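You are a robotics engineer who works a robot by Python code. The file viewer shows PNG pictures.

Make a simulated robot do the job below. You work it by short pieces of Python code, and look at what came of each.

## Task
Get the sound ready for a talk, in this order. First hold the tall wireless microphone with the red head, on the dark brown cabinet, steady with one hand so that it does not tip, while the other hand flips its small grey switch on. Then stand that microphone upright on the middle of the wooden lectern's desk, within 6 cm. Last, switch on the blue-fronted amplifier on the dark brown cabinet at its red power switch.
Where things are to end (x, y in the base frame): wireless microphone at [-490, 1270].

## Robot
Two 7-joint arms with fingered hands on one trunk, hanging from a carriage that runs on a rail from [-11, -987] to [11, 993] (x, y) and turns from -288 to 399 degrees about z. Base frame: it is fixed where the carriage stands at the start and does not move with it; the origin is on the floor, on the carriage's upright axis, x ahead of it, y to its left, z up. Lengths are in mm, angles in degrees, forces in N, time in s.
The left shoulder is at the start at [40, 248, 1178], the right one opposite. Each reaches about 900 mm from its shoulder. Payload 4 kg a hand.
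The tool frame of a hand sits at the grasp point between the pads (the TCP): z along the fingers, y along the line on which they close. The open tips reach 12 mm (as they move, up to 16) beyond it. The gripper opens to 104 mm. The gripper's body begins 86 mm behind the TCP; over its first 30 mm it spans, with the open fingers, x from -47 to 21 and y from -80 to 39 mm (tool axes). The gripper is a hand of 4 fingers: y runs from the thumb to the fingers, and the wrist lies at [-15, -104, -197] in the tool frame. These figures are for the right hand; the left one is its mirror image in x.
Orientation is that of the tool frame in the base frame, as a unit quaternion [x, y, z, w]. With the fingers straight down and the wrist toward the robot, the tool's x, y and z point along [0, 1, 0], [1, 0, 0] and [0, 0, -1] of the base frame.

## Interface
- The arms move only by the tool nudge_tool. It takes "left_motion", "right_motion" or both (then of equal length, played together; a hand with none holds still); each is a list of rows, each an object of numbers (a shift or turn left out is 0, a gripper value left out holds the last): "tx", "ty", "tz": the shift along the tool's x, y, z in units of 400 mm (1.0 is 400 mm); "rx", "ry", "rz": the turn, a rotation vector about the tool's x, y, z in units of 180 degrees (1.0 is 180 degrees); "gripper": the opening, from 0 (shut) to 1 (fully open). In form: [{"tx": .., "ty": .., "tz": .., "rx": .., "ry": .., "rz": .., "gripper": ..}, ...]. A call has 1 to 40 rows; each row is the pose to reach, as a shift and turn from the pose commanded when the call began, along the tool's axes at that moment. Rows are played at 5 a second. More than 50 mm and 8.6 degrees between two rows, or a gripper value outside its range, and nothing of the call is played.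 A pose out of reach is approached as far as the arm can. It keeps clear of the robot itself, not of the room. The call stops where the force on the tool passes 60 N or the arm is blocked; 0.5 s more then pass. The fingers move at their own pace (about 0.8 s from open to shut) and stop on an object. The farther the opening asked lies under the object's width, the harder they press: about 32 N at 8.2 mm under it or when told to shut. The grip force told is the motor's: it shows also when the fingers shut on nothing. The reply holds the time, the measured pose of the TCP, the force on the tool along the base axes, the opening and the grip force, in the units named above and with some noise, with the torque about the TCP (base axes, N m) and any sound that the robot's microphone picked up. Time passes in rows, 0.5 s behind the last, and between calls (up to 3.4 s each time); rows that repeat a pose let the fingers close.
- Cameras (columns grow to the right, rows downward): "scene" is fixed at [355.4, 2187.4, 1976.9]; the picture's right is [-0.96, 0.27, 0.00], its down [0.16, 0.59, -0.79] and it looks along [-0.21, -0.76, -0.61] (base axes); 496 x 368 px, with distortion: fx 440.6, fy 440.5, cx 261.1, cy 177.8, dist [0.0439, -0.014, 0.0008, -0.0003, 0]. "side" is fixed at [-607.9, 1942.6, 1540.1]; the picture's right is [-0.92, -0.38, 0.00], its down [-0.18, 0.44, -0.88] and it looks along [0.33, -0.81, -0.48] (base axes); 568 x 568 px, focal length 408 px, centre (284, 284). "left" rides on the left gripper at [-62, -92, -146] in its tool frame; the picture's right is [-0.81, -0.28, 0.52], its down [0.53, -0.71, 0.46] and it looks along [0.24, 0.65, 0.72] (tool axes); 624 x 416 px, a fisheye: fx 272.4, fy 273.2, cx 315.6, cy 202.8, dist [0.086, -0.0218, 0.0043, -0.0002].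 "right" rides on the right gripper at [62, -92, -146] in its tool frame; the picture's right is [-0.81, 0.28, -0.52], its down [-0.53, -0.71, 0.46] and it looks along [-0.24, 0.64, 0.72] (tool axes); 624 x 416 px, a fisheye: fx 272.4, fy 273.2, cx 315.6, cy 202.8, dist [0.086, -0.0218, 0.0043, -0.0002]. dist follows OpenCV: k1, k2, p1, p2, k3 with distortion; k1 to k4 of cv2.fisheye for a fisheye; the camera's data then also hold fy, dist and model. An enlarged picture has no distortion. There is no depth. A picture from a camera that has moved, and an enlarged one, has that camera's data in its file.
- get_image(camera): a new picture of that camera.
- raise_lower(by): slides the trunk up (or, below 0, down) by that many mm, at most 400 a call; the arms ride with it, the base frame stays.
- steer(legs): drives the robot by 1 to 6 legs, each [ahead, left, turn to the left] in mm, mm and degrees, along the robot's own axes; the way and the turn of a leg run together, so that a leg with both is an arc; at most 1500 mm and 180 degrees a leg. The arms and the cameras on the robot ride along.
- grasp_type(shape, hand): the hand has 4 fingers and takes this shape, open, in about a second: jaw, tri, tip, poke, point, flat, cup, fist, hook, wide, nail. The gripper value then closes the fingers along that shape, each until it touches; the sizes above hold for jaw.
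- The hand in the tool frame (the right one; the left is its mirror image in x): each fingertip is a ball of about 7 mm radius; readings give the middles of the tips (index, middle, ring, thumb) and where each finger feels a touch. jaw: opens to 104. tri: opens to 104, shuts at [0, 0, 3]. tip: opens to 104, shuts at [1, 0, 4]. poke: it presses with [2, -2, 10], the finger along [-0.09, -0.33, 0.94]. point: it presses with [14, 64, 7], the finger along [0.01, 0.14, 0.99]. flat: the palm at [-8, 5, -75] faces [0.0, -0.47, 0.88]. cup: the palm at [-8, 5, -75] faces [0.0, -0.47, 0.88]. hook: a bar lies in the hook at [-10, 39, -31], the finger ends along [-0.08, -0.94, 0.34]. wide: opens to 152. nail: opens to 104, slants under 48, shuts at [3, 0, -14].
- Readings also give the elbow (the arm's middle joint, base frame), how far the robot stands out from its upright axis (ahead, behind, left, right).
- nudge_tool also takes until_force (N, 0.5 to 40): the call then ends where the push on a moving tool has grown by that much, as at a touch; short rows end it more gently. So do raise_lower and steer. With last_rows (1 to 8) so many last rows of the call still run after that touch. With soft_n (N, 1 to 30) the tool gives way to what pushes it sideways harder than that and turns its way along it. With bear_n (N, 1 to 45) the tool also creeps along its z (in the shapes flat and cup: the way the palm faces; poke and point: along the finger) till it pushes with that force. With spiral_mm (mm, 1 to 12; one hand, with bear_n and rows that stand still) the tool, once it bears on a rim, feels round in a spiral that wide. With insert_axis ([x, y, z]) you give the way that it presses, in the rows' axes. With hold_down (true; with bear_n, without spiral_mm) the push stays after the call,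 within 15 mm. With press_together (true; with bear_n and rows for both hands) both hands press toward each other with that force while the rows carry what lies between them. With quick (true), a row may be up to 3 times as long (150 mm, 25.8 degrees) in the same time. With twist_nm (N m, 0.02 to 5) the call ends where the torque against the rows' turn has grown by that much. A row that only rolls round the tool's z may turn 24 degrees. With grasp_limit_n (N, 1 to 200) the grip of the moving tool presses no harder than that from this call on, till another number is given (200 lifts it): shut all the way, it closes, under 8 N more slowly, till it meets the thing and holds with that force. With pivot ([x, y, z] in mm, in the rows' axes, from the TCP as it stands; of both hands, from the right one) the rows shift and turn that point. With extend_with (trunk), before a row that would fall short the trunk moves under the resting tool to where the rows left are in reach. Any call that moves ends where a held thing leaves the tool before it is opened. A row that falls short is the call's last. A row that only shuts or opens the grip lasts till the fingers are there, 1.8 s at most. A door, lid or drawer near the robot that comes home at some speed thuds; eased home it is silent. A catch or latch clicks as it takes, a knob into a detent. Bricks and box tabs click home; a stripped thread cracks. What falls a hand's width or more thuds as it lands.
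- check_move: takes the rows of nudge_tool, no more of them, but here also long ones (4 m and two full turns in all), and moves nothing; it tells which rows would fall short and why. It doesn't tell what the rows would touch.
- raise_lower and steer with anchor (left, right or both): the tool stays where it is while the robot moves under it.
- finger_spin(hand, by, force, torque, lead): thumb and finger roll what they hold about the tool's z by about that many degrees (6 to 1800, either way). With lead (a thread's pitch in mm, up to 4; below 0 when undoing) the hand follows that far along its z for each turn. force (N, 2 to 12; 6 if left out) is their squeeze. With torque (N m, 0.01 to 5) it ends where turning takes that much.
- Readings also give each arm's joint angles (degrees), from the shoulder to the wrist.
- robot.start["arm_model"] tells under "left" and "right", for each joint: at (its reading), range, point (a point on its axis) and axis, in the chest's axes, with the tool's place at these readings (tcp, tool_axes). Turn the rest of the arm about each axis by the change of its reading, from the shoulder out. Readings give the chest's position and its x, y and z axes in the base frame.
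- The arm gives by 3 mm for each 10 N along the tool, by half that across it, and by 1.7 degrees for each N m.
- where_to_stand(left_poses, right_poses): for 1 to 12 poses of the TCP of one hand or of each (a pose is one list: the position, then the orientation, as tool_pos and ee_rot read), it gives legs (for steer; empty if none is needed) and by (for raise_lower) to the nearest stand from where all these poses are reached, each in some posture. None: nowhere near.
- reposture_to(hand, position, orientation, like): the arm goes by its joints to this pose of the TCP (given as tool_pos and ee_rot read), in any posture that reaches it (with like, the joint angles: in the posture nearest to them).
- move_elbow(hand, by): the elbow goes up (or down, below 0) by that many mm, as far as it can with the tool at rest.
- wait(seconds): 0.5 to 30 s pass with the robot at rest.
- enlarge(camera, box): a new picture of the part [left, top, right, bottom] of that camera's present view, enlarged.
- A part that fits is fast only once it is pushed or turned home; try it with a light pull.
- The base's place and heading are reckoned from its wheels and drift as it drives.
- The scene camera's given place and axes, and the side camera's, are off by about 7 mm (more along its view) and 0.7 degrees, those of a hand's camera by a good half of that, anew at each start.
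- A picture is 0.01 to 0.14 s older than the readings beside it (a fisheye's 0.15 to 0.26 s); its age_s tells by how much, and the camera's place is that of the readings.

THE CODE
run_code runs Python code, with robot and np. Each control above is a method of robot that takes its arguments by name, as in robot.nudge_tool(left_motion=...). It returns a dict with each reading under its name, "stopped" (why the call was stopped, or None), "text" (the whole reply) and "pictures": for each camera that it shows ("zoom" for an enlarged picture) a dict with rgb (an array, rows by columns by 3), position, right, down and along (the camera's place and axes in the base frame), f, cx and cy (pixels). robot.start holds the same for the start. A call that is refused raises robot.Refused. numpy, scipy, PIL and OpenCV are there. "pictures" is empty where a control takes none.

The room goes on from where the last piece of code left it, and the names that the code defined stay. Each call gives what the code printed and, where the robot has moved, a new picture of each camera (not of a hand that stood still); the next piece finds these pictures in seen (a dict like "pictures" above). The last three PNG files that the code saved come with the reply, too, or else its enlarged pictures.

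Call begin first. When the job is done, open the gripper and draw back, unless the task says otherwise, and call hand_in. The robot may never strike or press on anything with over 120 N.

Request:
begin()

```text
The code runs in /workdir/runs/start0.
time_s: 0.0
left_tool_pos: [377.4, 323.4, 1142.4]
left_ee_rot: [0.706, 0.708, 0.0, 0.001]
left_contact_force: [-0.1, 0.8, -0.1]
left_ft_torque: [0.0, -0.02, -0.01]
left_width: 103.5
left_grasp_force: 0.1
left_shape: jaw
left_fingertips: [[-6.0, 57.8, 2.8], [11.3, 58.2, 3.8], [27.5, 60.3, 0.2], [0.2, -58.7, 2.0]]
left_joint angles: [11.2, 86.0, 24.5, 138.5, 86.6, -91.8, 46.8]
left_elbow: [70.8, 573.9, 1174.0]
right_tool_pos: [525.1, -22.1, 1046.8]
right_ee_rot: [0.707, 0.707, 0.0, 0.0]
right_contact_force: [0.5, 0.3, 1.0]
right_ft_torque: [0.02, -0.01, 0.05]
right_width: 103.5
right_grasp_force: 0.1
right_shape: jaw
right_fingertips: [[5.7, 57.7, 3.0], [-11.2, 58.7, 3.4], [-27.7, 59.2, -0.3], [0.2, -59.0, 1.4]]
right_joint angles: [95.2, 28.8, -85.1, 109.6, -119.8, 89.1, -100.2]
right_elbow: [338.5, -378.4, 1207.8]
trunk travel left (down, up): [-300.0, 463.0]
robot x, y, heading: [-0.2, 2.0, 0.2]
stands out: [601.0, 94.0, 645.0, 441.0]
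chest position: [-0.8, -0.3, 1178.3]
chest axes: [[1.0, 0.0, 0.0], [0.0, 1.0, 0.0], [0.0, 0.0, 1.0]]
at 0 s; pictures: scene, right, left, side
```

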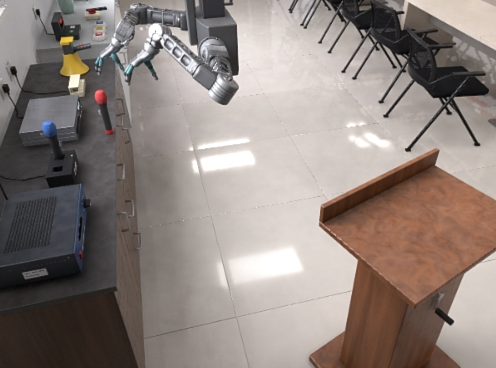

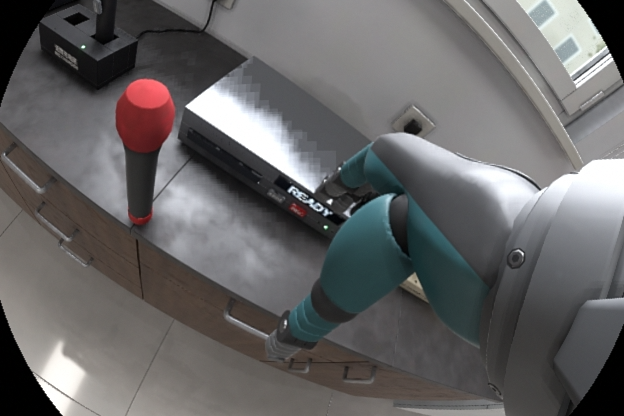

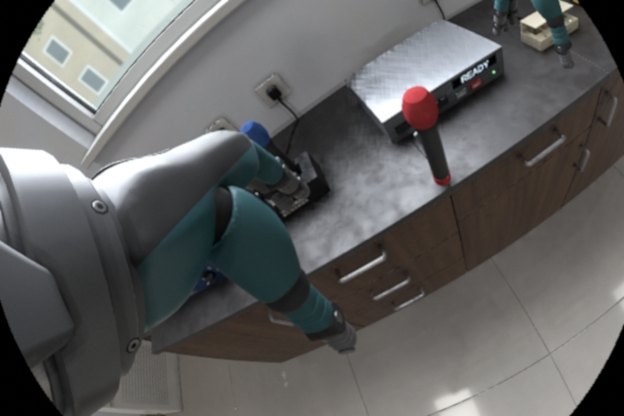

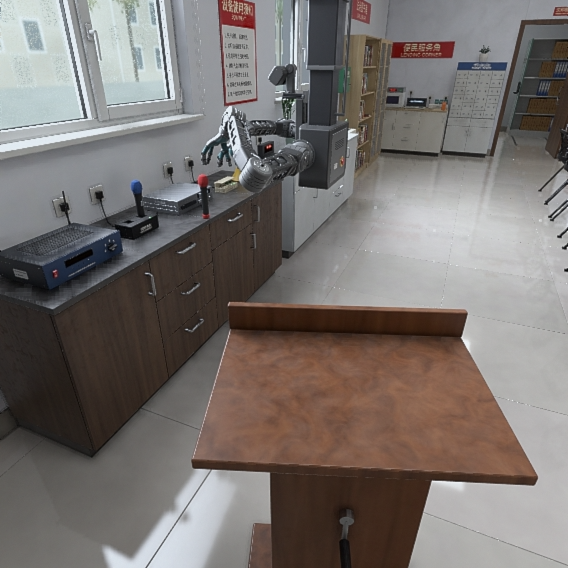

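```python
import json
print(robot.start.keys())
print(robot.start['arm_model'])
for k,p in robot.start['pictures'].items():
    print(k,{a:b for a,b in p.items() if a!='rgb'})
z1=robot.enlarge(camera='right',box=[70,60,230,240])
z2=robot.enlarge(camera='left',box=[360,70,500,200])
z3=robot.enlarge(camera='side',box=[0,200,140,310])
```

```text
dict_keys(['stopped', 'text', 'time_s', 'left_tool_pos', 'left_ee_rot', 'left_contact_force', 'left_ft_torque', 'left_width', 'left_grasp_force', 'left_shape', 'left_fingertips', 'left_joint angles', 'left_elbow', 'right_tool_pos', 'right_ee_rot', 'right_contact_force', 'right_ft_torque', 'right_width', 'right_grasp_force', 'right_shape', 'right_fingertips', 'right_joint angles', 'right_elbow', 'trunk travel left (down, up)', 'robot x, y, heading', 'stands out', 'chest position', 'chest axes', 'pictures', 'arm_model'])
{'left': {'at': [11.21, 85.97, 24.48, 138.52, 86.56, -91.82, 46.82], 'range': [[-66.0, 170.0], [-23.0, 147.0], [-147.0, 147.0], [2.0, 144.0], [-164.0, 164.0], [-115.0, 115.0], [-172.0, 172.0]], 'point': [[40.0, 176.5, 0.0], [40.0, 248.3, 0.0], [41.3, 345.4, -6.7], [69.4, 572.8, -4.4], [147.8, 511.9, 56.8], [274.0, 337.9, 161.3], [307.1, 337.9, 117.4]], 'axis': [[0.0, -1.0, 0.0], [0.9809, 0.0, 0.1944], [-0.0137, -0.9975, 0.0689], [0.583, -0.064, -0.81], [-0.5278, 0.7281, -0.4374], [-0.5816, -0.6851, -0.4386], [-0.602, -0.0002, 0.7985]], 'slides': [False, False, False, False, False, False, False], 'tcp': [378.5, 322.9, -35.9], 'tool_axes': [[-0.0011, 1.0, -0.0005], [1.0, 0.0011, 0.0002], [0.0002, -0.0005, -1.0]]}, 'right': {'at': [95.15, 28.8, -85.11, 109.6, -119.77, 89.12, -100.19], 'range': [[-66.0, 170.0], [-23.0, 147.0], [-147.0, 147.0], [2.0, 144.0], [-164.0, 164.0], [-115.0, 115.0], [-172.0, 172.0]], 'point': [[40.0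, -176.5, 0.0], [40.0, -248.3, 0.0], [125.0, -295.2, 7.7], [337.7, -377.7, 29.5], [384.7, -272.0, 43.7], [420.7, -36.7, 66.2], [453.8, -36.7, 22.3]], 'axis': [[0.0, -1.0, 0.0], [0.0898, 0.0, -0.996], [0.8728, -0.4817, 0.0787], [-0.1304, -0.0747, 0.9886], [0.1504, 0.9841, 0.0942], [-0.7859, 0.1768, -0.5926], [0.6021, 0.0, -0.7985]], 'slides': [False, False, False, False, False, False, False], 'tcp': [525.2, -21.7, -131.0], 'tool_axes': [[-0.0001, 1.0, -0.0001], [1.0, 0.0001, 0.0003], [0.0003, -0.0001, -1.0]]}}
scene {'position': array([ 355.4, 2187.4, 1976.9]), 'right': array([-0.9629,  0.2699,  0.    ]), 'down': array([ 0.1646,  0.5872, -0.7925]), 'along': array([-0.2139, -0.7631, -0.6099]), 'f': 440.6, 'cx': 261.1, 'cy': 177.8, 'fy': 440.5, 'dist': array([ 0.0439, -0.014 ,  0.0008, -0.0003,  0.    ]), 'model': 'radial', 'age_s': 0.029}
right {'position': array([ 432.5,   40.7, 1193.7]), 'right': array([ 0.2755, -0.8101,  0.5174]), 'down': array([-0.713 , -0.5332, -0.4554]), 'along': array([ 0.6448, -0.2435, -0.7245]), 'f': 272.4, 'cx': 315.6, 'cy': 202.8, 'fy': 273.2, 'dist': array([ 0.086 , -0.0218,  0.0043, -0.0002]), 'model': 'fisheye', 'age_s': 0.246}
left {'position': array([ 286.6,  259.9, 1287.3]), 'right': array([-0.2742, -0.8102, -0.518 ]), 'down': array([-0.7132,  0.5326, -0.4556]), 'along': array([ 0.6451,  0.2446, -0.724 ]), 'f': 272.4, 'cx': 315.6, 'cy': 202.8, 'fy': 273.2, 'dist': array([ 0.086 , -0.0218,  0.0043, -0.0002]), 'model': 'fisheye', 'age_s': 0.2}
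side {'position': array([-607.9, 1942.6, 1540.1]), 'right': array([-0.9248, -0.3805,  0.    ]), 'down': array([-0.1827,  0.4441, -0.8772]), 'along': array([ 0.3338, -0.8112, -0.4802]), 'f': 407.6, 'cx': 284.0, 'cy': 284.0, 'age_s': 0.04}
at 0 s; pictures: 002_zoom.png, 003_zoom.png, 004_zoom.png
```

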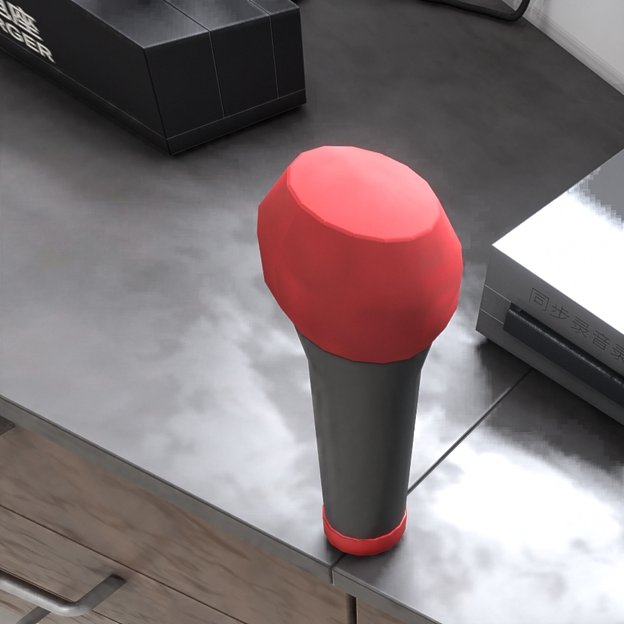

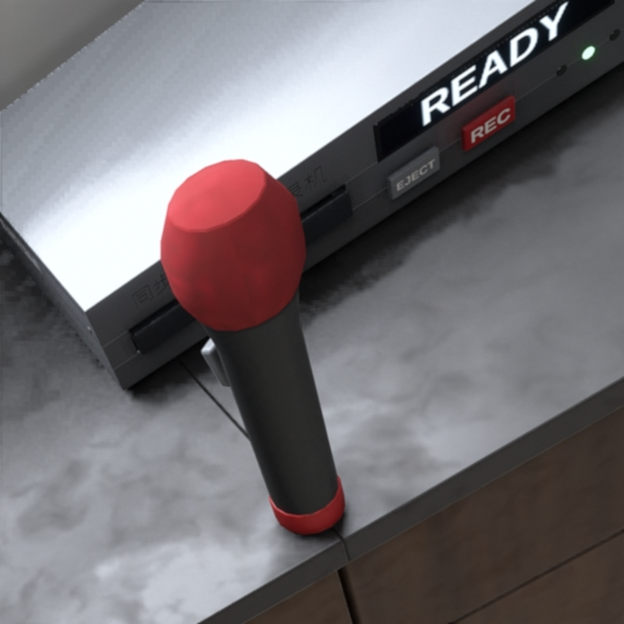

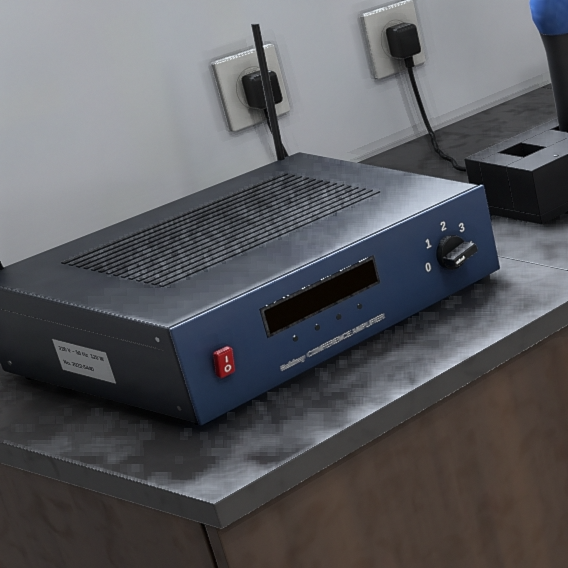

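```python
import numpy as np, cv2
from PIL import Image
from scipy.spatial.transform import Rotation as R
np.set_printoptions(suppress=True,precision=3,linewidth=200)
def ray(p,u,v):
    fx=p['f'];fy=p.get('fy',fx)
    K=np.array([[fx,0,p['cx']],[0,fy,p['cy']],[0,0,1.]])
    m=p.get('model')
    pt=np.array([[[u,v]]],float)
    if m=='fisheye':
        xd=(u-p['cx'])/fx; yd=(v-p['cy'])/fy; td=np.hypot(xd,yd); k=p['dist']; t=td
        for _ in range(30):
            g=t*(1+k[0]*t**2+k[1]*t**4+k[2]*t**6+k[3]*t**8)-td
            dg=1+3*k[0]*t**2+5*k[1]*t**4+7*k[2]*t**6+9*k[3]*t**8
            t-=g/dg
        d=np.array([np.sin(t)*xd/max(td,1e-9),np.sin(t)*yd/max(td,1e-9),np.cos(t)])
    elif m=='radial':
        x=cv2.undistortPoints(pt,K,np.array(p['dist']))[0,0]; d=np.array([x[0],x[1],1])
    else: d=np.array([(u-p['cx'])/fx,(v-p['cy'])/fy,1])
    w=d[0]*np.array(p['right'])+d[1]*np.array(p['down'])+d[2]*np.array(p['along'])
    return np.array(p['position'],float),w/np.linalg.norm(w)
def proj(p,X):
    d=np.array(X,float)-p['position']; c=np.array([d@p['right'],d@p['down'],d@p['along']])
    fx=p['f'];fy=p.get('fy',fx); m=p.get('model')
    if m=='fisheye':
        r=np.hypot(c[0],c[1]); t=np.arctan2(r,c[2]);k=p['dist']; td=t*(1+k[0]*t**2+k[1]*t**4+k[2]*t**6+k[3]*t**8)
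        return np.array([p['cx']+fx*td*c[0]/r,p['cy']+fy*td*c[1]/r])
    x,y=c[0]/c[2],c[1]/c[2]
    if m=='radial':
        k=p['dist'];r2=x*x+y*y;s=1+k[0]*r2+k[1]*r2*r2
        x,y=x*s+2*k[2]*x*y+k[3]*(r2+2*x*x),y*s+k[2]*(r2+2*y*y)+2*k[3]*x*y
    return np.array([p['cx']+fx*x,p['cy']+fy*y])
def tri(*obs):
    A=np.zeros((3,3));b=np.zeros(3);rs=[]
    for p,u,v in obs:
        o,d=ray(p,u,v);M=np.eye(3)-np.outer(d,d);A+=M;b+=M@o;rs.append((o,M))
    X=np.linalg.solve(A,b)
    return X,[round(float(np.linalg.norm(M@(X-o))),1) for o,M in rs]
def onplane(p,u,v,axis,val):
    o,d=ray(p,u,v);return o+d*(val-o[axis])/d[axis]
def zoom(cam,box):
    return robot.enlarge(camera=cam,box=[int(round(b)) for b in box])['pictures']['zoom']
def zoomat(cam,p,X,h):
    u,v=proj(p,X);H,W=p['rgb'].shape[:2]
    u=min(max(u,h),W-h);v=min(max(v,h),H-h)
    return zoom(cam,[u-h,v-h,u+h,v+h])
S=robot.start['pictures']
Z1=z1['pictures']['zoom'];Z2=z2['pictures']['zoom'];Z3=z3['pictures']['zoom']
print({a:b for a,b in Z1.items() if a!='rgb'})
print('top',tri((Z1,364,194),(Z2,216,196)))
print('bottom',tri((Z1,365,524),(Z2,308,503)))
Z4=zoom('scene',[72,82,136,146])
Z5=zoom('side',[170,165,240,235])
```

```text
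{'position': array([ 432.5,   40.7, 1193.7]), 'right': array([ 0.276, -0.81 ,  0.517]), 'down': array([-0.713, -0.533, -0.455]), 'along': array([ 0.645, -0.243, -0.725]), 'f': 650.2, 'cx': 834.4, 'cy': 496.8, 'age_s': 0.246}
top (array([ 581.336,  153.042, 1027.249]), [2.2, 2.2])
bottom (array([579.504, 152.525, 809.358]), [4.0, 4.0])
at 0 s; pictures: 005_zoom.png, 006_zoom.png
```

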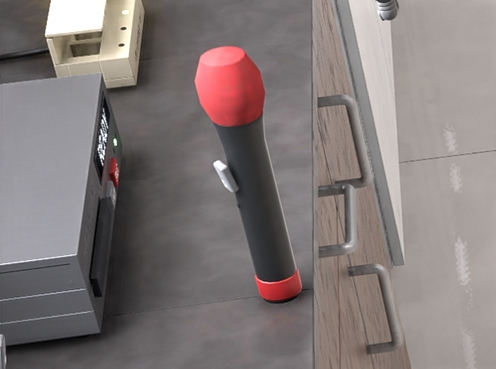

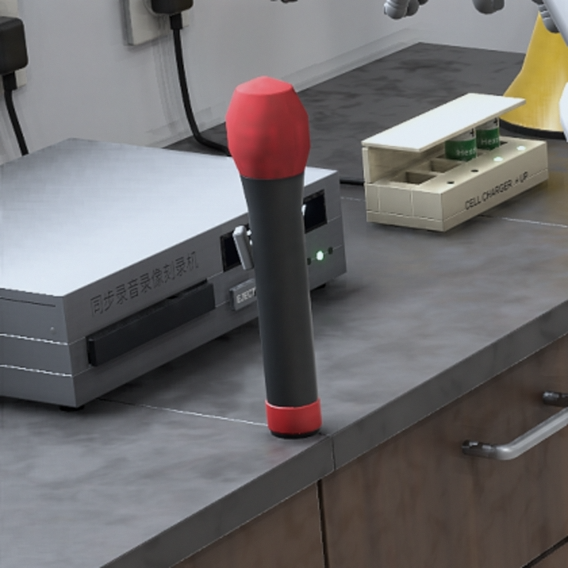

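```python
Z6=zoom('scene',[91,103,111,123])
Z7=zoom('side',[192,187,212,207])
Z8=zoom('left',[402,130,438,166])
```

```text
at 0 s; pictures: 007_zoom.png, 008_zoom.png, 009_zoom.png
```

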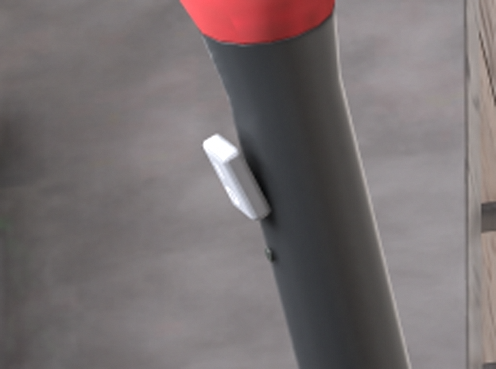

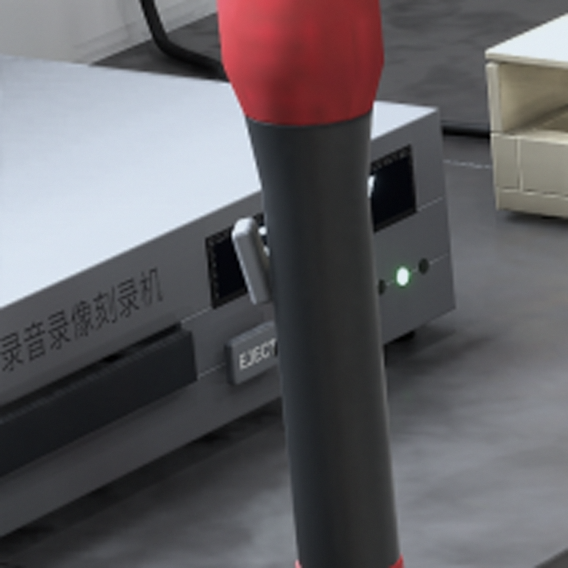

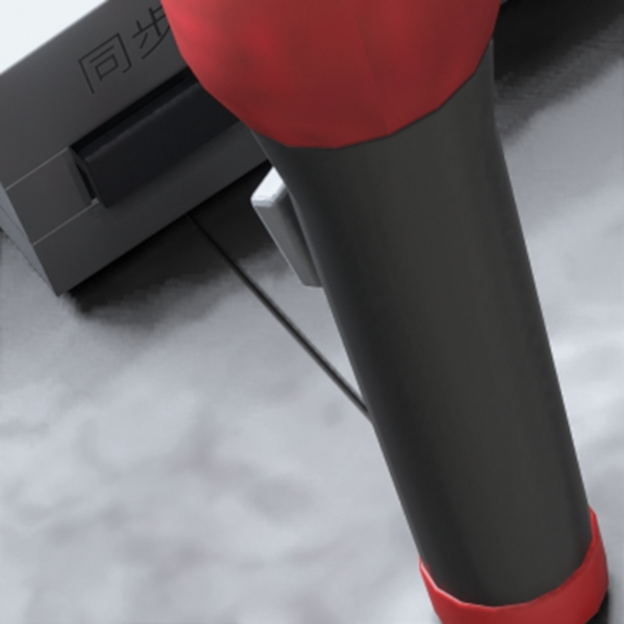

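```python
print('mic top from scene/side', tri((Z4,221,57),(Z5,265,85)))
print('mic foot scene/side', tri((Z4,279,292),(Z5,295,429)))
# cabinet seam at front edge top
print('seam', tri((Z1,333,570),(Z2,343,540)), tri((Z4,313,290),(Z5,331,434)))
print('recorder corner top', tri((Z1,493,245),(Z2,86,313)),'bottom',tri((Z1,476,330),(Z2,124,389)))
ax=np.array([581,153.])
def rz(p,u,v):
    o,d=ray(p,u,v);t=((ax-o[:2])@d[:2])/(d[:2]@d[:2]);X=o+t*d
    n=np.array([-d[1],d[0]])/np.hypot(d[0],d[1]);return round(float((X[:2]-ax)@n),1),round(X[2],1)
for nm,p,pts in [('side',Z5,[(265,85),(226,125),(310,125),(241,177),(304,175),(247,215),(303,215),(266,400),(317,400),(295,429),(233,232),(243,227),(245,268)]),('scene',Z4,[(221,57),(195,86),(264,84),(279,292),(213,163),(223,170),(235,191),(239,206)]),
  ('left',Z8,[(252,200),(268,209),(303,284),(322,286),(423,560),(586,510)]),('right',Z1,[(258,220),(463,262),(315,400),(417,400),(325,510),(406,510)])]:
    print(nm,np.degrees(np.arctan2(*(ray(p,*pts[0])[1][[1,0]]))),[rz(p,*q) for q in pts])
sc,sd=S['scene'],S['side']
print('lectern')
for a,b in [((415,305),(192,461)),((321,224),(229,329)),((436,166),(462,337)),((322,205),(228,303)),((436,149),(467,310))]:
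    print(tri((sc,*a),(sd,*b)))
print('blue mic',tri((sc,49,126),(sd,136,184)))
print('amp sw',tri((sc,82,254),(sd,55,273)))
print('amp corner',tri((sc,75,254),(sd,42,266)),tri((sc,81,184),(sd,119,231)))
```

```text
mic top from scene/side (array([ 574.925,  160.409, 1026.994]), [1.9, 1.9])
mic foot scene/side (array([574.647, 162.592, 802.115]), [3.7, 3.7])
seam (array([553.834, 150.094, 801.316]), [4.0, 4.0]) (array([546.031, 165.114, 802.224]), [2.5, 2.5])
recorder corner top (array([731.383, 189.93 , 880.408]), [1.6, 1.6]) bottom (array([729.062, 189.44 , 806.561]), [2.9, 2.9])
side -56.403821932807936 [(-0.1, np.float64(1022.9)), (26.7, np.float64(999.0)), (-25.9, np.float64(996.3)), (20.6, np.float64(965.3)), (-19.2, np.float64(964.4)), (19.2, np.float64(940.5)), (-16.3, np.float64(938.5)), (18.8, np.float64(816.1)), (-14.4, np.float64(813.8)), (1.8, np.float64(794.7)), (29.1, np.float64(930.0)), (22.5, np.float64(932.8)), (23.8, np.float64(905.8))]
scene -83.83634207767403 [(-5.9, np.float64(1025.3)), (19.3, np.float64(1004.0)), (-33.9, np.float64(995.7)), (-6.4, np.float64(800.3)), (20.5, np.float64(932.9)), (14.1, np.float64(924.9)), (8.8, np.float64(903.7)), (8.6, np.float64(889.2))]
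left -15.494743265280045 [(24.4, np.float64(955.5)), (22.4, np.float64(951.6)), (21.3, np.float64(929.1)), (18.4, np.float64(926.3)), (17.9, np.float64(830.3)), (-14.5, np.float64(830.9))]
right 44.89961147416422 [(25.3, np.float64(1010.1)), (-26.4, np.float64(1008.4)), (16.9, np.float64(917.3)), (-17.2, np.float64(922.3)), (17.7, np.float64(818.4)), (-16.8, np.float64(816.8))]
lectern
(array([-274.755, 1557.631,  921.898]), [2.3, 2.3])
(array([-140.115, 1181.904,  925.688]), [2.5, 2.5])
(array([-704.854,  996.318,  931.151]), [2.2, 2.2])
(array([-139.765, 1174.536, 1003.291]), [4.4, 4.4])
(array([-703.256,  970.86 ,  996.474]), [2.4, 2.4])
blue mic (array([ 768.071,  435.246, 1030.91 ]), [1.6, 1.6])
amp sw (array([ 656.036, 1043.845,  868.869]), [1.7, 1.7])
amp corner (array([ 666.743, 1076.927,  908.715]), [0.3, 0.3]) (array([664.665, 698.033, 904.86 ]), [2.0, 2.0])
at 0 s; pictures: none, as the robot has not moved
```

```python
from scipy.optimize import least_squares
AM=robot.start['arm_model']
last=robot.start
def pose(h,r=None):
    r=r or last
    return np.array(r[h+'_tool_pos'],float),R.from_quat(r[h+'_ee_rot'])
def fk(h,q):
    m=AM[h];Rm=np.eye(3);t=np.zeros(3);pts=[]
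    for i in range(7):
        a=np.array(m['axis'][i]);a/=np.linalg.norm(a);p=np.array(m['point'][i])
        pts.append(Rm@p+t)
        Ri=R.from_rotvec(a*np.radians(q[i]-m['at'][i])).as_matrix()
        t=Rm@(p-Ri@p)+t;Rm=Rm@Ri
    return Rm@np.array(m['tcp'])+t,Rm@np.array(m['tool_axes']).T,np.array(pts)
def chest(x,y,z,hd): return np.array([x,y,z],float),R.from_euler('z',hd,degrees=True).as_matrix()
def ik(h,P,Rt,ch,n=25,q0=None):
    cp,cR=ch;Pl=cR.T@(np.array(P)-cp);Rl=cR.T@Rt.as_matrix()
    rg=np.array(AM[h]['range']);mid=rg.mean(1);half=(rg[:,1]-rg[:,0])/2
    def res(q):
        p,Rm,_=fk(h,q)
        return np.r_[(p-Pl),R.from_matrix(Rm@Rl.T).as_rotvec()*300,1.0*((q-mid)/half)**3]
    out=[];rng=np.random.default_rng(0)
    for i in range(n):
        s=np.clip(np.array(q0,float),rg[:,0]+.1,rg[:,1]-.1) if (q0 is not None and i==0) else rng.uniform(rg[:,0],rg[:,1])
        o=least_squares(res,s,bounds=(rg[:,0],rg[:,1]),max_nfev=60)
        if np.linalg.norm(o.fun[:6])<2 and not any(np.abs(o.x-a[0]).max()<25 for a in out):
            pts=fk(h,o.x)[2]@cR.T+cp
            out.append((o.x.round(0),pts[3].round(0),pts[5].round(0),round(float((half-np.abs(o.x-mid)).min()))))
    return out
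def Rside(h,hd,pitch=0):
    z=np.array([np.cos(np.radians(hd))*np.cos(np.radians(pitch)),np.sin(np.radians(hd))*np.cos(np.radians(pitch)),-np.sin(np.radians(pitch))])
    y=np.array([np.sin(np.radians(hd)),-np.cos(np.radians(hd)),0])*(1 if h=='right' else -1)
    return R.from_matrix(np.c_[np.cross(y,z),y,z])
def mkrows(h,way,step=35,astep=7,grip=None,n=None):
    p0,R0=pose(h);pa,Ra=p0,R0;rows=[]
    for pb,Rb in way:
        pb=np.array(pb,float);rv=(Ra.inv()*Rb).as_rotvec()
        k=n or max(1,int(np.ceil(max(np.linalg.norm(pb-pa)/step,np.degrees(np.linalg.norm(rv))/astep))))
        for i in range(1,k+1):
            p=pa+(pb-pa)*i/k;Rr=Ra*R.from_rotvec(rv*i/k)
            t=R0.inv().apply(p-p0)/400;r=(R0.inv()*Rr).as_rotvec()/np.pi
            row=dict(tx=float(t[0]),ty=float(t[1]),tz=float(t[2]),rx=float(r[0]),ry=float(r[1]),rz=float(r[2]))
            if grip is not None: row['gripper']=grip
            rows.append(row)
        pa,Ra=pb,Rb
    return rows
def show(r,hs=('left','right')):
    global last
    last=r
    print('t',r['time_s'],'stopped',r['stopped'],'base',r.get('robot x, y, heading'),'chest',r.get('chest position'))
    for h in hs:
        print(' ',h,r[h+'_tool_pos'],r[h+'_ee_rot'],'F',r[h+'_contact_force'],'T',r[h+'_ft_torque'],'w',r[h+'_width'],'g',r[h+'_grasp_force'],'q',r[h+'_joint angles'],'elb',r[h+'_elbow'])
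    for l in r['text'].split('\n'):
        key=l.split(':')[0]
        if not any(key.endswith(s) for s in ['time_s','_tool_pos','_ee_rot','_contact_force','_ft_torque','_width','_grasp_force','_shape','_fingertips','joint angles','_elbow','down, up)','heading','stands out','chest position','chest axes']): print('   >',l)
    return r
def move(h,way,step=35,astep=7,grip=None,n=None,**kw):
    return show(robot.nudge_tool(**{h+'_motion':mkrows(h,way,step,astep,grip,n)},**kw),(h,))
def check(h,way,step=35,astep=7):
    r=robot.check_move(**{h+'_motion':mkrows(h,way,step,astep)});print(r['text'])
M=np.array([581,153,915.])
def dirv(a): return np.array([np.cos(np.radians(a)),np.sin(np.radians(a)),0])
ch=chest(0,200,1178,0)
for nm,P,Rt in [('pre',M-120*dirv(30),Rside('right',30)),('grip',M,Rside('right',30)),('rot',M,Rside('right',85))]:
    print(nm)
    for o in ik('right',P,Rt,ch,12):print('  ',o)
```

```text
pre
   (array([  53.,   43., -106.,  123.,  135.,   98.,   16.]), array([ 241., -248., 1016.]), array([254.,  85., 900.]), 17)
   (array([-22.,   9., -28., 123., -79., -37., 163.]), array([-53., -86., 868.]), array([254.,  85., 900.]), 9)
   (array([  43.,   44.,  -95.,  123.,  -50.,  -93., -169.]), array([ 210., -253.,  990.]), array([254.,  85., 900.]), 3)
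   (array([-22.,   9., -28., 123., 101.,  37., -17.]), array([-53., -86., 868.]), array([254.,  85., 900.]), 21)
grip
   (array([ 41.,  30., -81., 104., 134.,  81.,   6.]), array([ 239., -182.,  957.]), array([358., 145., 900.]), 30)
   (array([  0.,   3., -33., 104., -73., -42., 161.]), array([ 66., -48., 853.]), array([358., 145., 900.]), 11)
   (array([  65.,   28., -108.,  104.,  -30.,  -93., -159.]), array([ 308., -174., 1042.]), array([358., 145., 900.]), 13)
   (array([  1.,   4., -34., 104., 108.,  44., -18.]), array([ 72., -56., 854.]), array([358., 145., 900.]), 27)
rot
   (array([ 63.,  48., -99.,  95.,  80.,  27.,  79.]), array([ 253., -268., 1065.]), array([460., -34., 900.]), 48)
   (array([   7.,    4.,   -5.,   95.,  -98.,   43., -163.]), array([111., -67., 860.]), array([460., -34., 900.]), 9)
   (array([  54.,   48.,  -87.,   95., -108.,  -21.,  -98.]), array([ 236., -269., 1039.]), array([460., -34., 900.]), 49)
   (array([ 10.,  18., -18.,  95.,  95., -30.,  17.]), array([ 124., -139.,  876.]), array([460., -34., 900.]), 41)
at 0 s; pictures: none, as the robot has not moved
```

```python
def Rpoke(h,hd,pitch=0,roll=0):
    # finger along heading hd, pitched down; roll about the finger
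    f=np.array([-0.09 if h=='right' else 0.09,-0.33,0.94]);f/=np.linalg.norm(f)
    al=R.align_vectors([[0,0,1]],[f])[0]
    return Rside(h,hd,pitch)*R.from_euler('z',roll,degrees=True)*al
for nm,P,Rt in [('pre',M+[0,0,18]+150*dirv(85),Rpoke('left',-95)),('press',M+[0,0,18]+30*dirv(85),Rpoke('left',-95))]:
    print(nm)
    for o in ik('left',P,Rt,ch,12):print('  ',o)
L=np.array([-490,1270,925+115.])
for hd,th in [(150,200),(150,215),(135,200),(165,220)]:
    print('lectern',hd,th)
    for o in ik('right',L,Rside('right',th),chest(11,990,1330,hd),8):print('  ',o)
```

```text
pre
   (array([ 63.,  53., -99.,  98.,  92.,  33.,  72.]), array([ 233.,  690., 1074.]), array([444., 466., 902.]), 46)
   (array([   4.,    4.,   -1.,   98.,  -96.,   38., -161.]), array([ 94., 471., 858.]), array([444., 466., 902.]), 11)
   (array([  42.,   52.,  -73.,   98., -101.,  -22., -106.]), array([ 196.,  687., 1020.]), array([444., 466., 902.]), 46)
   (array([  6.,  18., -12.,  98.,  96., -25.,  19.]), array([101., 541., 871.]), array([444., 466., 902.]), 41)
press
   (array([  72.,   37., -112.,   98.,  116.,   44.,   54.]), array([ 301.,  618., 1083.]), array([434., 346., 902.]), 35)
   (array([  13.,   18.,  -33.,   98., -116.,    6., -127.]), array([137., 535., 879.]), array([434., 346., 902.]), 41)
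   (array([  56.,   39.,  -92.,   98.,  -69.,  -33., -134.]), array([ 265.,  629., 1027.]), array([434., 346., 902.]), 38)
   (array([ 15.,  21., -36.,  98.,  52.,  -4.,  67.]), array([144., 546., 885.]), array([434., 346., 902.]), 44)
lectern 150 200
   (array([  66.,   28., -113.,  101.,  141.,   73.,   29.]), array([ -68., 1471., 1200.]), array([-269., 1239., 1025.]), 23)
   (array([ -10.,  -20.,  -12.,  101., -151.,    7., -140.]), array([  61., 1115., 1026.]), array([-269., 1239., 1025.]), 3)
   (array([  1.,   6., -32., 101., -63., -21., 157.]), array([  83., 1254., 1006.]), array([-269., 1239., 1025.]), 15)
   (array([  54.,   31.,  -99.,  101.,  -45.,  -66., -160.]), array([ -32., 1466., 1155.]), array([-269., 1239., 1025.]), 12)
lectern 150 215
   (array([  69.,   34., -114.,   99.,  129.,   55.,   38.]), array([ -45., 1493., 1216.]), array([-269., 1298., 1025.]), 33)
   (array([  -0.,    3.,  -21.,  100., -138.,   11., -130.]), array([  79., 1242., 1005.]), array([-269., 1298., 1025.]), 26)
   (array([  61.,   37., -104.,   99.,  -54.,  -50., -147.]), array([ -22., 1491., 1187.]), array([-269., 1298., 1025.]), 25)
lectern 135 200
   (array([ 39.,  15., -80.,  89., 125.,  44.,   8.]), array([  50., 1378., 1084.]), array([-269., 1239., 1025.]), 38)
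   (array([  -3.,  -20.,  -24.,   89., -150.,    6., -139.]), array([  62., 1117., 1028.]), array([-269., 1239., 1025.]), 3)
   (array([  63.,   13., -109.,   89.,  -42.,  -61., -153.]), array([ -10., 1426., 1176.]), array([-269., 1239., 1025.]), 19)
lectern 165 220
   (array([  62.,   55., -109.,  110.,  122.,   56.,   39.]), array([ -71., 1529., 1223.]), array([-272., 1317., 1025.]), 34)
   (array([ -11.,    8.,   -6.,  110., -122.,   12., -140.]), array([  78., 1275., 1009.]), array([-272., 1317., 1025.]), 31)
   (array([-10.,  17., -12., 110.,  24.,  -6.,  81.]), array([  81., 1321., 1017.]), array([-272., 1317., 1025.]), 34)
   (array([  48.,   57.,  -92.,  110.,  -61.,  -49., -145.]), array([ -42., 1525., 1193.]), array([-272., 1317., 1025.]), 27)
at 0 s; pictures: none, as the robot has not moved
```

```python
show(robot.raise_lower(by=280))
show(robot.steer(legs=[[0,200,0]]))
try:
    show(robot.reposture_to(hand='right',position=list(M-130*dirv(30)+[0,0,330]),orientation=list(Rside('right',30).as_quat()),like=[50,40,-100,120,135,95,14]))
except robot.Refused as e: print('refused',e)
```

```text
t 3.9 stopped None base [-0.2, 2.0, 0.2] chest [-0.5, -0.3, 1454.7]
  left [379.3, 323.6, 1420.9] [0.706, 0.708, 0.0, 0.001] F [-0.6, 0.3, -0.1] T [0.01, -0.03, 0.02] w 103.5 g 0.0 q [12.6, 86.3, 23.4, 138.3, 87.0, -91.8, 46.8] elb [67.1, 571.3, 1453.1]
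  right [523.9, -22.4, 1327.7] [0.707, 0.707, 0.0, 0.0] F [0.4, 0.1, -0.8] T [-0.01, 0.0, 0.02] w 103.5 g 0.0 q [95.6, 28.8, -85.2, 109.5, -119.3, 89.1, -100.2] elb [336.8, -377.2, 1489.1]
t 5.7 stopped None base [0.7, 206.7, -0.1] chest [2.7, 204.7, 1454.2]
  left [380.8, 527.7, 1422.3] [0.706, 0.708, 0.0, 0.001] F [1.1, 0.3, 0.8] T [0.0, 0.0, 0.01] w 103.5 g 0.1 q [12.6, 86.4, 23.4, 138.3, 87.0, -91.8, 46.8] elb [69.8, 776.7, 1450.8]
  right [527.6, 183.1, 1327.3] [0.707, 0.707, 0.0, 0.0] F [-0.4, 0.0, 0.1] T [-0.04, -0.02, -0.02] w 103.5 g 0.0 q [95.7, 28.8, -85.2, 109.5, -119.3, 89.1, -100.2] elb [339.0, -169.4, 1487.3]
t 12.3 stopped None base [1.0, 202.6, -0.1] chest [2.7, 205.2, 1455.9]
  left [380.5, 527.1, 1422.0] [0.706, 0.708, 0.0, 0.001] F [-1.8, 0.3, 0.0] T [-0.01, 0.0, 0.0] w 103.5 g 0.0 q [12.7, 86.3, 23.3, 138.3, 86.9, -91.8, 46.8] elb [72.7, 777.9, 1456.1]
  right [468.2, 88.8, 1245.0] [0.682, 0.183, 0.684, -0.184] F [0.5, -0.1, 0.2] T [0.0, 0.0, -0.01] w 103.9 g 0.2 q [47.1, 48.5, -95.1, 132.8, 133.9, 95.3, 6.6] elb [217.6, -267.0, 1292.9]
at 12 s; pictures: scene, right, left, side
```

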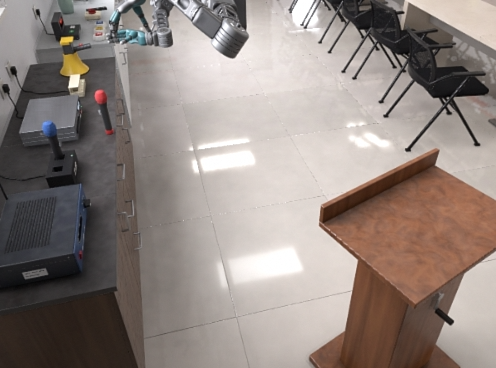

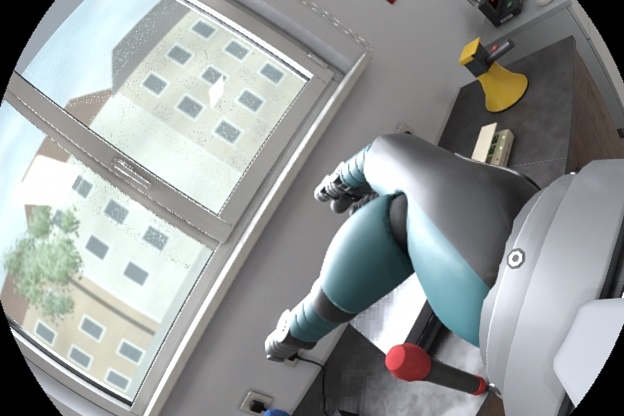

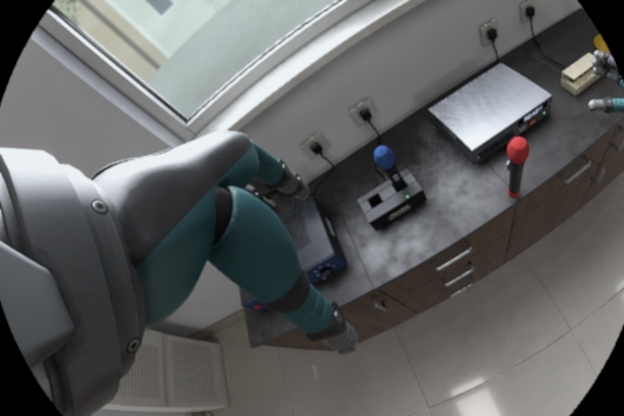

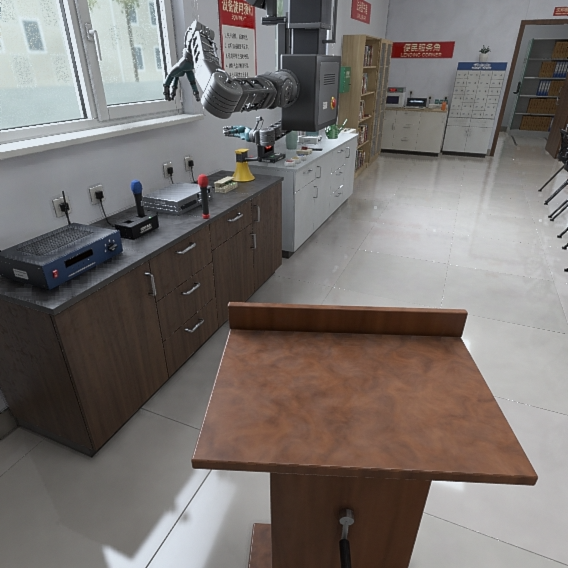

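```python
PL1=seen['left'];PR1=seen['right']
ZL1=zoom('left',[490,130,545,205])
show(robot.grasp_type(shape='poke',hand='left'),('left',))
print(last['left_fingertips'])
try:
    show(robot.reposture_to(hand='left',position=[575,330,1290],orientation=list(Rpoke('left',-95).as_quat()),like=[63,53,-99,98,92,33,72]))
except robot.Refused as e: print('refused',e)
```

```text
t 13.9 stopped None base [1.0, 202.6, -0.1] chest [2.7, 205.2, 1455.9]
  left [380.5, 527.1, 1422.0] [0.706, 0.708, 0.0, 0.001] F [-0.1, 0.5, -0.8] T [0.0, -0.03, 0.0] w 0.0 g 0.1 q [12.7, 86.2, 23.3, 138.3, 86.9, -91.9, 46.8] elb [72.7, 777.9, 1456.1]
[[-0.8, 4.7, 5.1], [9.6, -2.7, -44.4], [24.9, -6.6, -51.7], [-11.2, 0.0, -37.5]]
refused it found no way there; nothing moved
at 14 s; pictures: scene, left, side, 014_zoom.png
```

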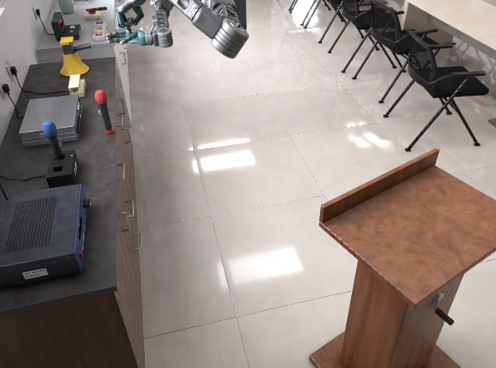

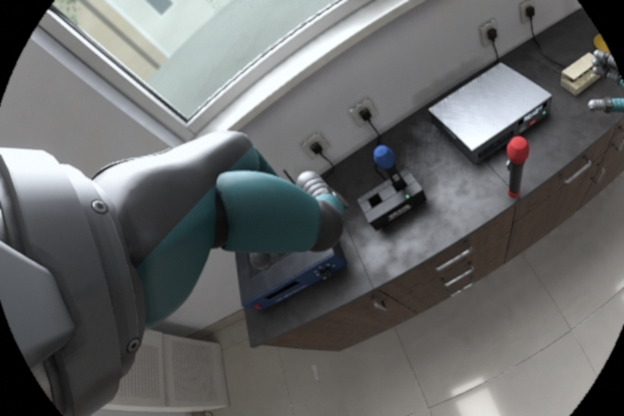

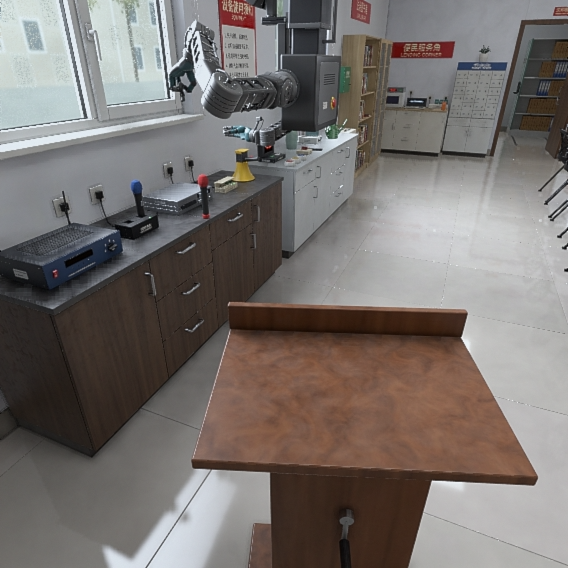

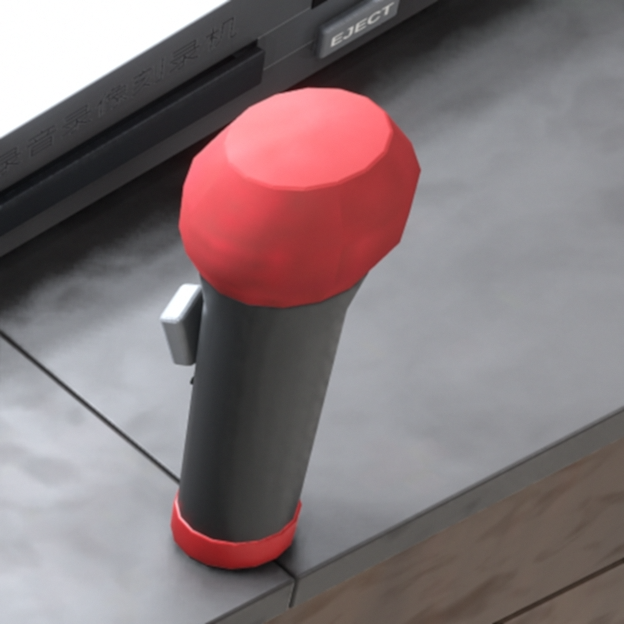

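```python
a=onplane(ZL1,160,319,2,938);b=onplane(ZL1,184,284,2,938);print(a,b,np.degrees(np.arctan2(*(b-a)[[1,0]]))+90,np.linalg.norm(a-b))
print(tri((ZL1,309,138),(Z1,364,194),(Z2,216,196)))
print(tri((ZL1,160,319),(Z8,252,200),(Z7,231,233)))
check('left',[([560,400,1330],Rpoke('left',-95))])
```

```text
[607.588 174.728 938.   ] [614.242 161.666 938.   ] 26.994906228139925 14.65945477985495
(array([ 585.398,  153.471, 1025.523]), [3.4, 4.2, 1.4])
(array([609.436, 169.74 , 929.515]), [2.6, 1.3, 3.8])
every row is in reach
left fingertips at the last pose, as now bent (base frame): [[566.0, 396.0, 1331.0], [546.0, 442.0, 1317.0], [541.0, 446.0, 1300.0], [551.0, 438.0, 1337.0]]
at 14 s; pictures: scene, side
```

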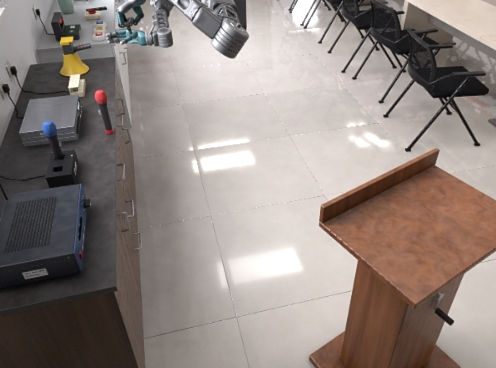

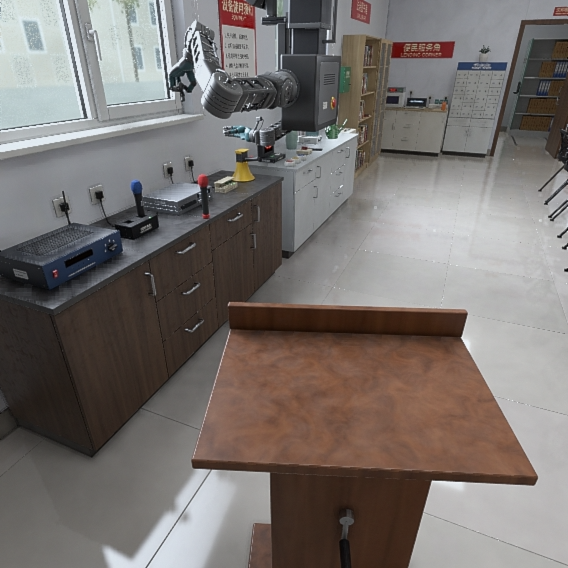

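```python
move('left',[([560,400,1330],Rpoke('left',-95))])
check('left',[([580,340,1213],Rpoke('left',-95))])
```

```text
t 17.2 stopped None base [1.0, 202.6, -0.1] chest [2.7, 205.4, 1455.9]
  left [562.3, 400.5, 1328.1] [0.412, 0.537, -0.457, 0.578] F [0.0, 0.2, 0.2] T [0.0, -0.01, 0.01] w 0.0 g 0.0 q [2.7, 23.6, 5.0, 114.8, 84.6, -39.0, 44.4] elb [86.0, 585.2, 1162.5]
   > left joints allow a turn about the tool's z of: [190.0, -170.0]
every row is in reach
left fingertips at the last pose, as now bent (base frame): [[578.0, 336.0, 1217.0], [562.0, 382.0, 1201.0], [557.0, 388.0, 1185.0], [565.0, 378.0, 1217.0]]
at 17 s; pictures: scene, left, side
```

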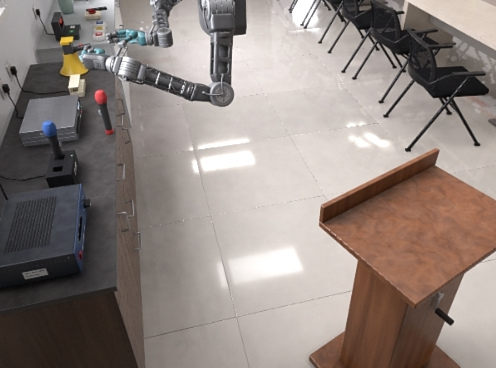

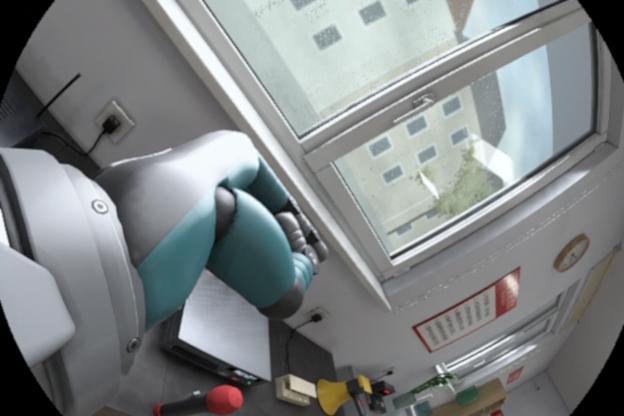

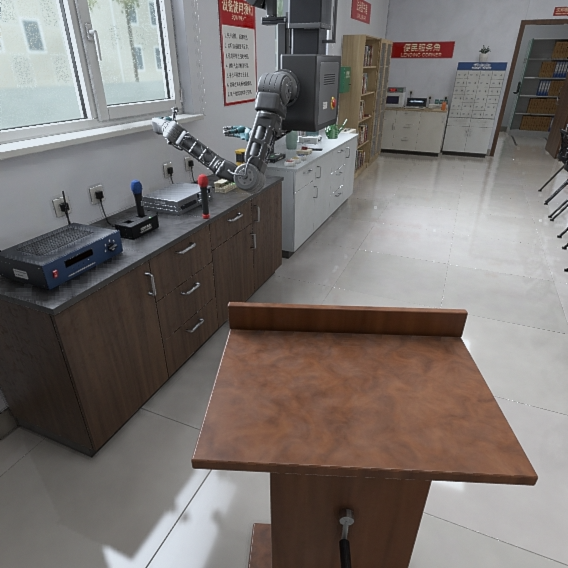

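```python
show(robot.raise_lower(by=-270))
move('right',[(M-130*dirv(28),Rside('right',28))])
move('left',[([600,310,945],Rpoke('left',-95))])
```

```text
t 21.1 stopped None base [1.0, 202.6, -0.1] chest [2.6, 205.7, 1186.4]
  left [560.7, 400.6, 1059.5] [0.412, 0.537, -0.456, 0.578] F [0.0, 0.9, 0.3] T [0.04, -0.03, 0.01] w 0.0 g 0.1 q [2.8, 24.2, 4.7, 115.0, 84.5, -38.6, 45.1] elb [86.3, 590.7, 892.3]
  right [468.0, 88.5, 976.8] [0.681, 0.184, 0.685, -0.182] F [0.6, -0.9, 1.4] T [0.0, 0.02, -0.02] w 103.9 g 0.1 q [47.7, 48.5, -95.5, 132.9, 134.2, 95.7, 6.7] elb [215.5, -267.3, 1023.1]
t 22.6 stopped None base [1.0, 202.6, -0.1] chest [2.6, 205.7, 1186.6]
  right [466.2, 91.4, 914.8] [0.687, 0.172, 0.684, -0.174] F [0.7, 0.0, -0.3] T [0.0, 0.01, -0.01] w 103.9 g 0.1 q [43.2, 44.4, -98.2, 124.1, 129.9, 96.6, 12.3] elb [211.2, -249.2, 999.0]
   > right joints allow a turn about the tool's z of: [50.0, -210.0]
t 24.0 stopped None base [1.0, 202.6, -0.1] chest [2.6, 205.9, 1186.6]
  left [599.8, 311.0, 947.8] [0.409, 0.534, -0.46, 0.58] F [0.0, 0.0, 0.2] T [0.01, -0.01, 0.0] w 0.0 g 0.1 q [5.6, 12.4, -6.9, 98.2, 90.1, -30.9, 21.5] elb [104.5, 519.4, 871.9]
   > left joints allow a turn about the tool's z of: [160.0, 0.0]
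at 24 s; pictures: scene, right, left, side
```

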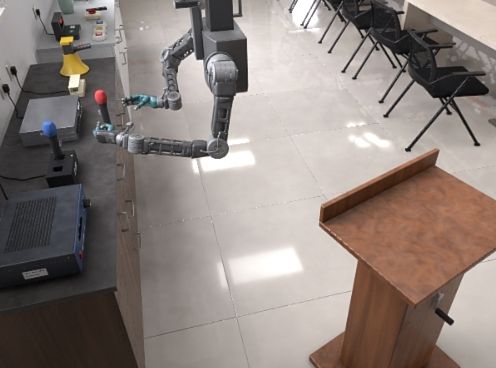

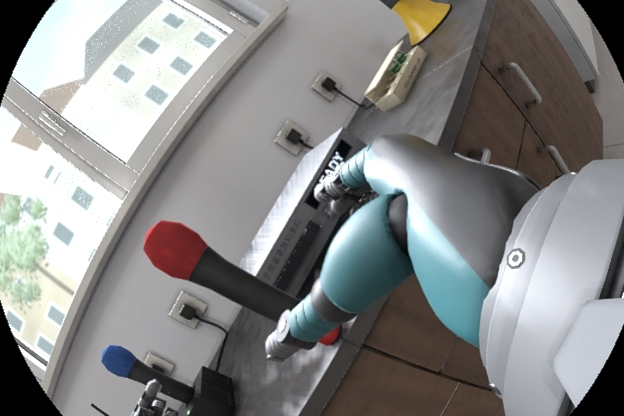

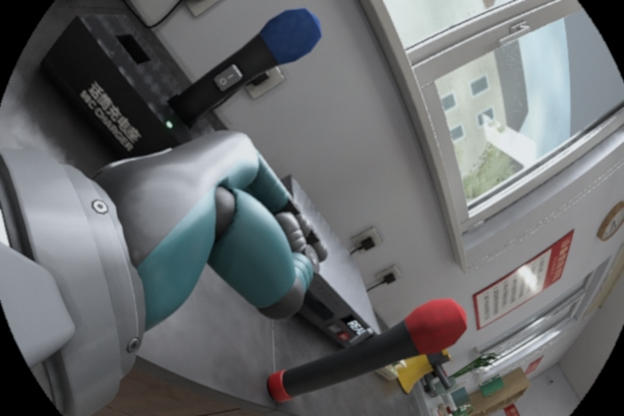

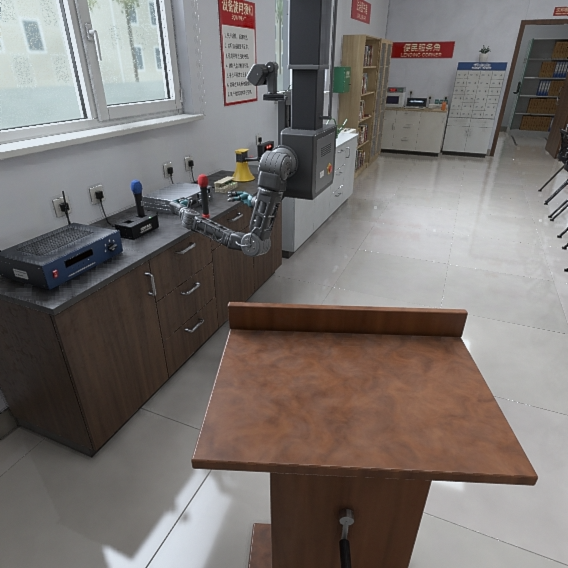

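```python
PL2=seen['left'];PR2=seen['right']
ZA=zoom('left',[260,240,480,416])
ZB=zoom('right',[135,190,355,370])
ZC=zoom('left',[200,45,260,105])
for p in (PL2,PR2): print(p['position'],proj(p,[581,153,1027]),proj(p,[581,153,800]))
```

```text
[475.  434.2 997.3] [463.622 315.375] [275.123 389.64 ]
[293.2 101.8 977.8] [156.248 237.195] [336.241 333.347]
at 24 s; pictures: 027_zoom.png, 028_zoom.png, 029_zoom.png
```

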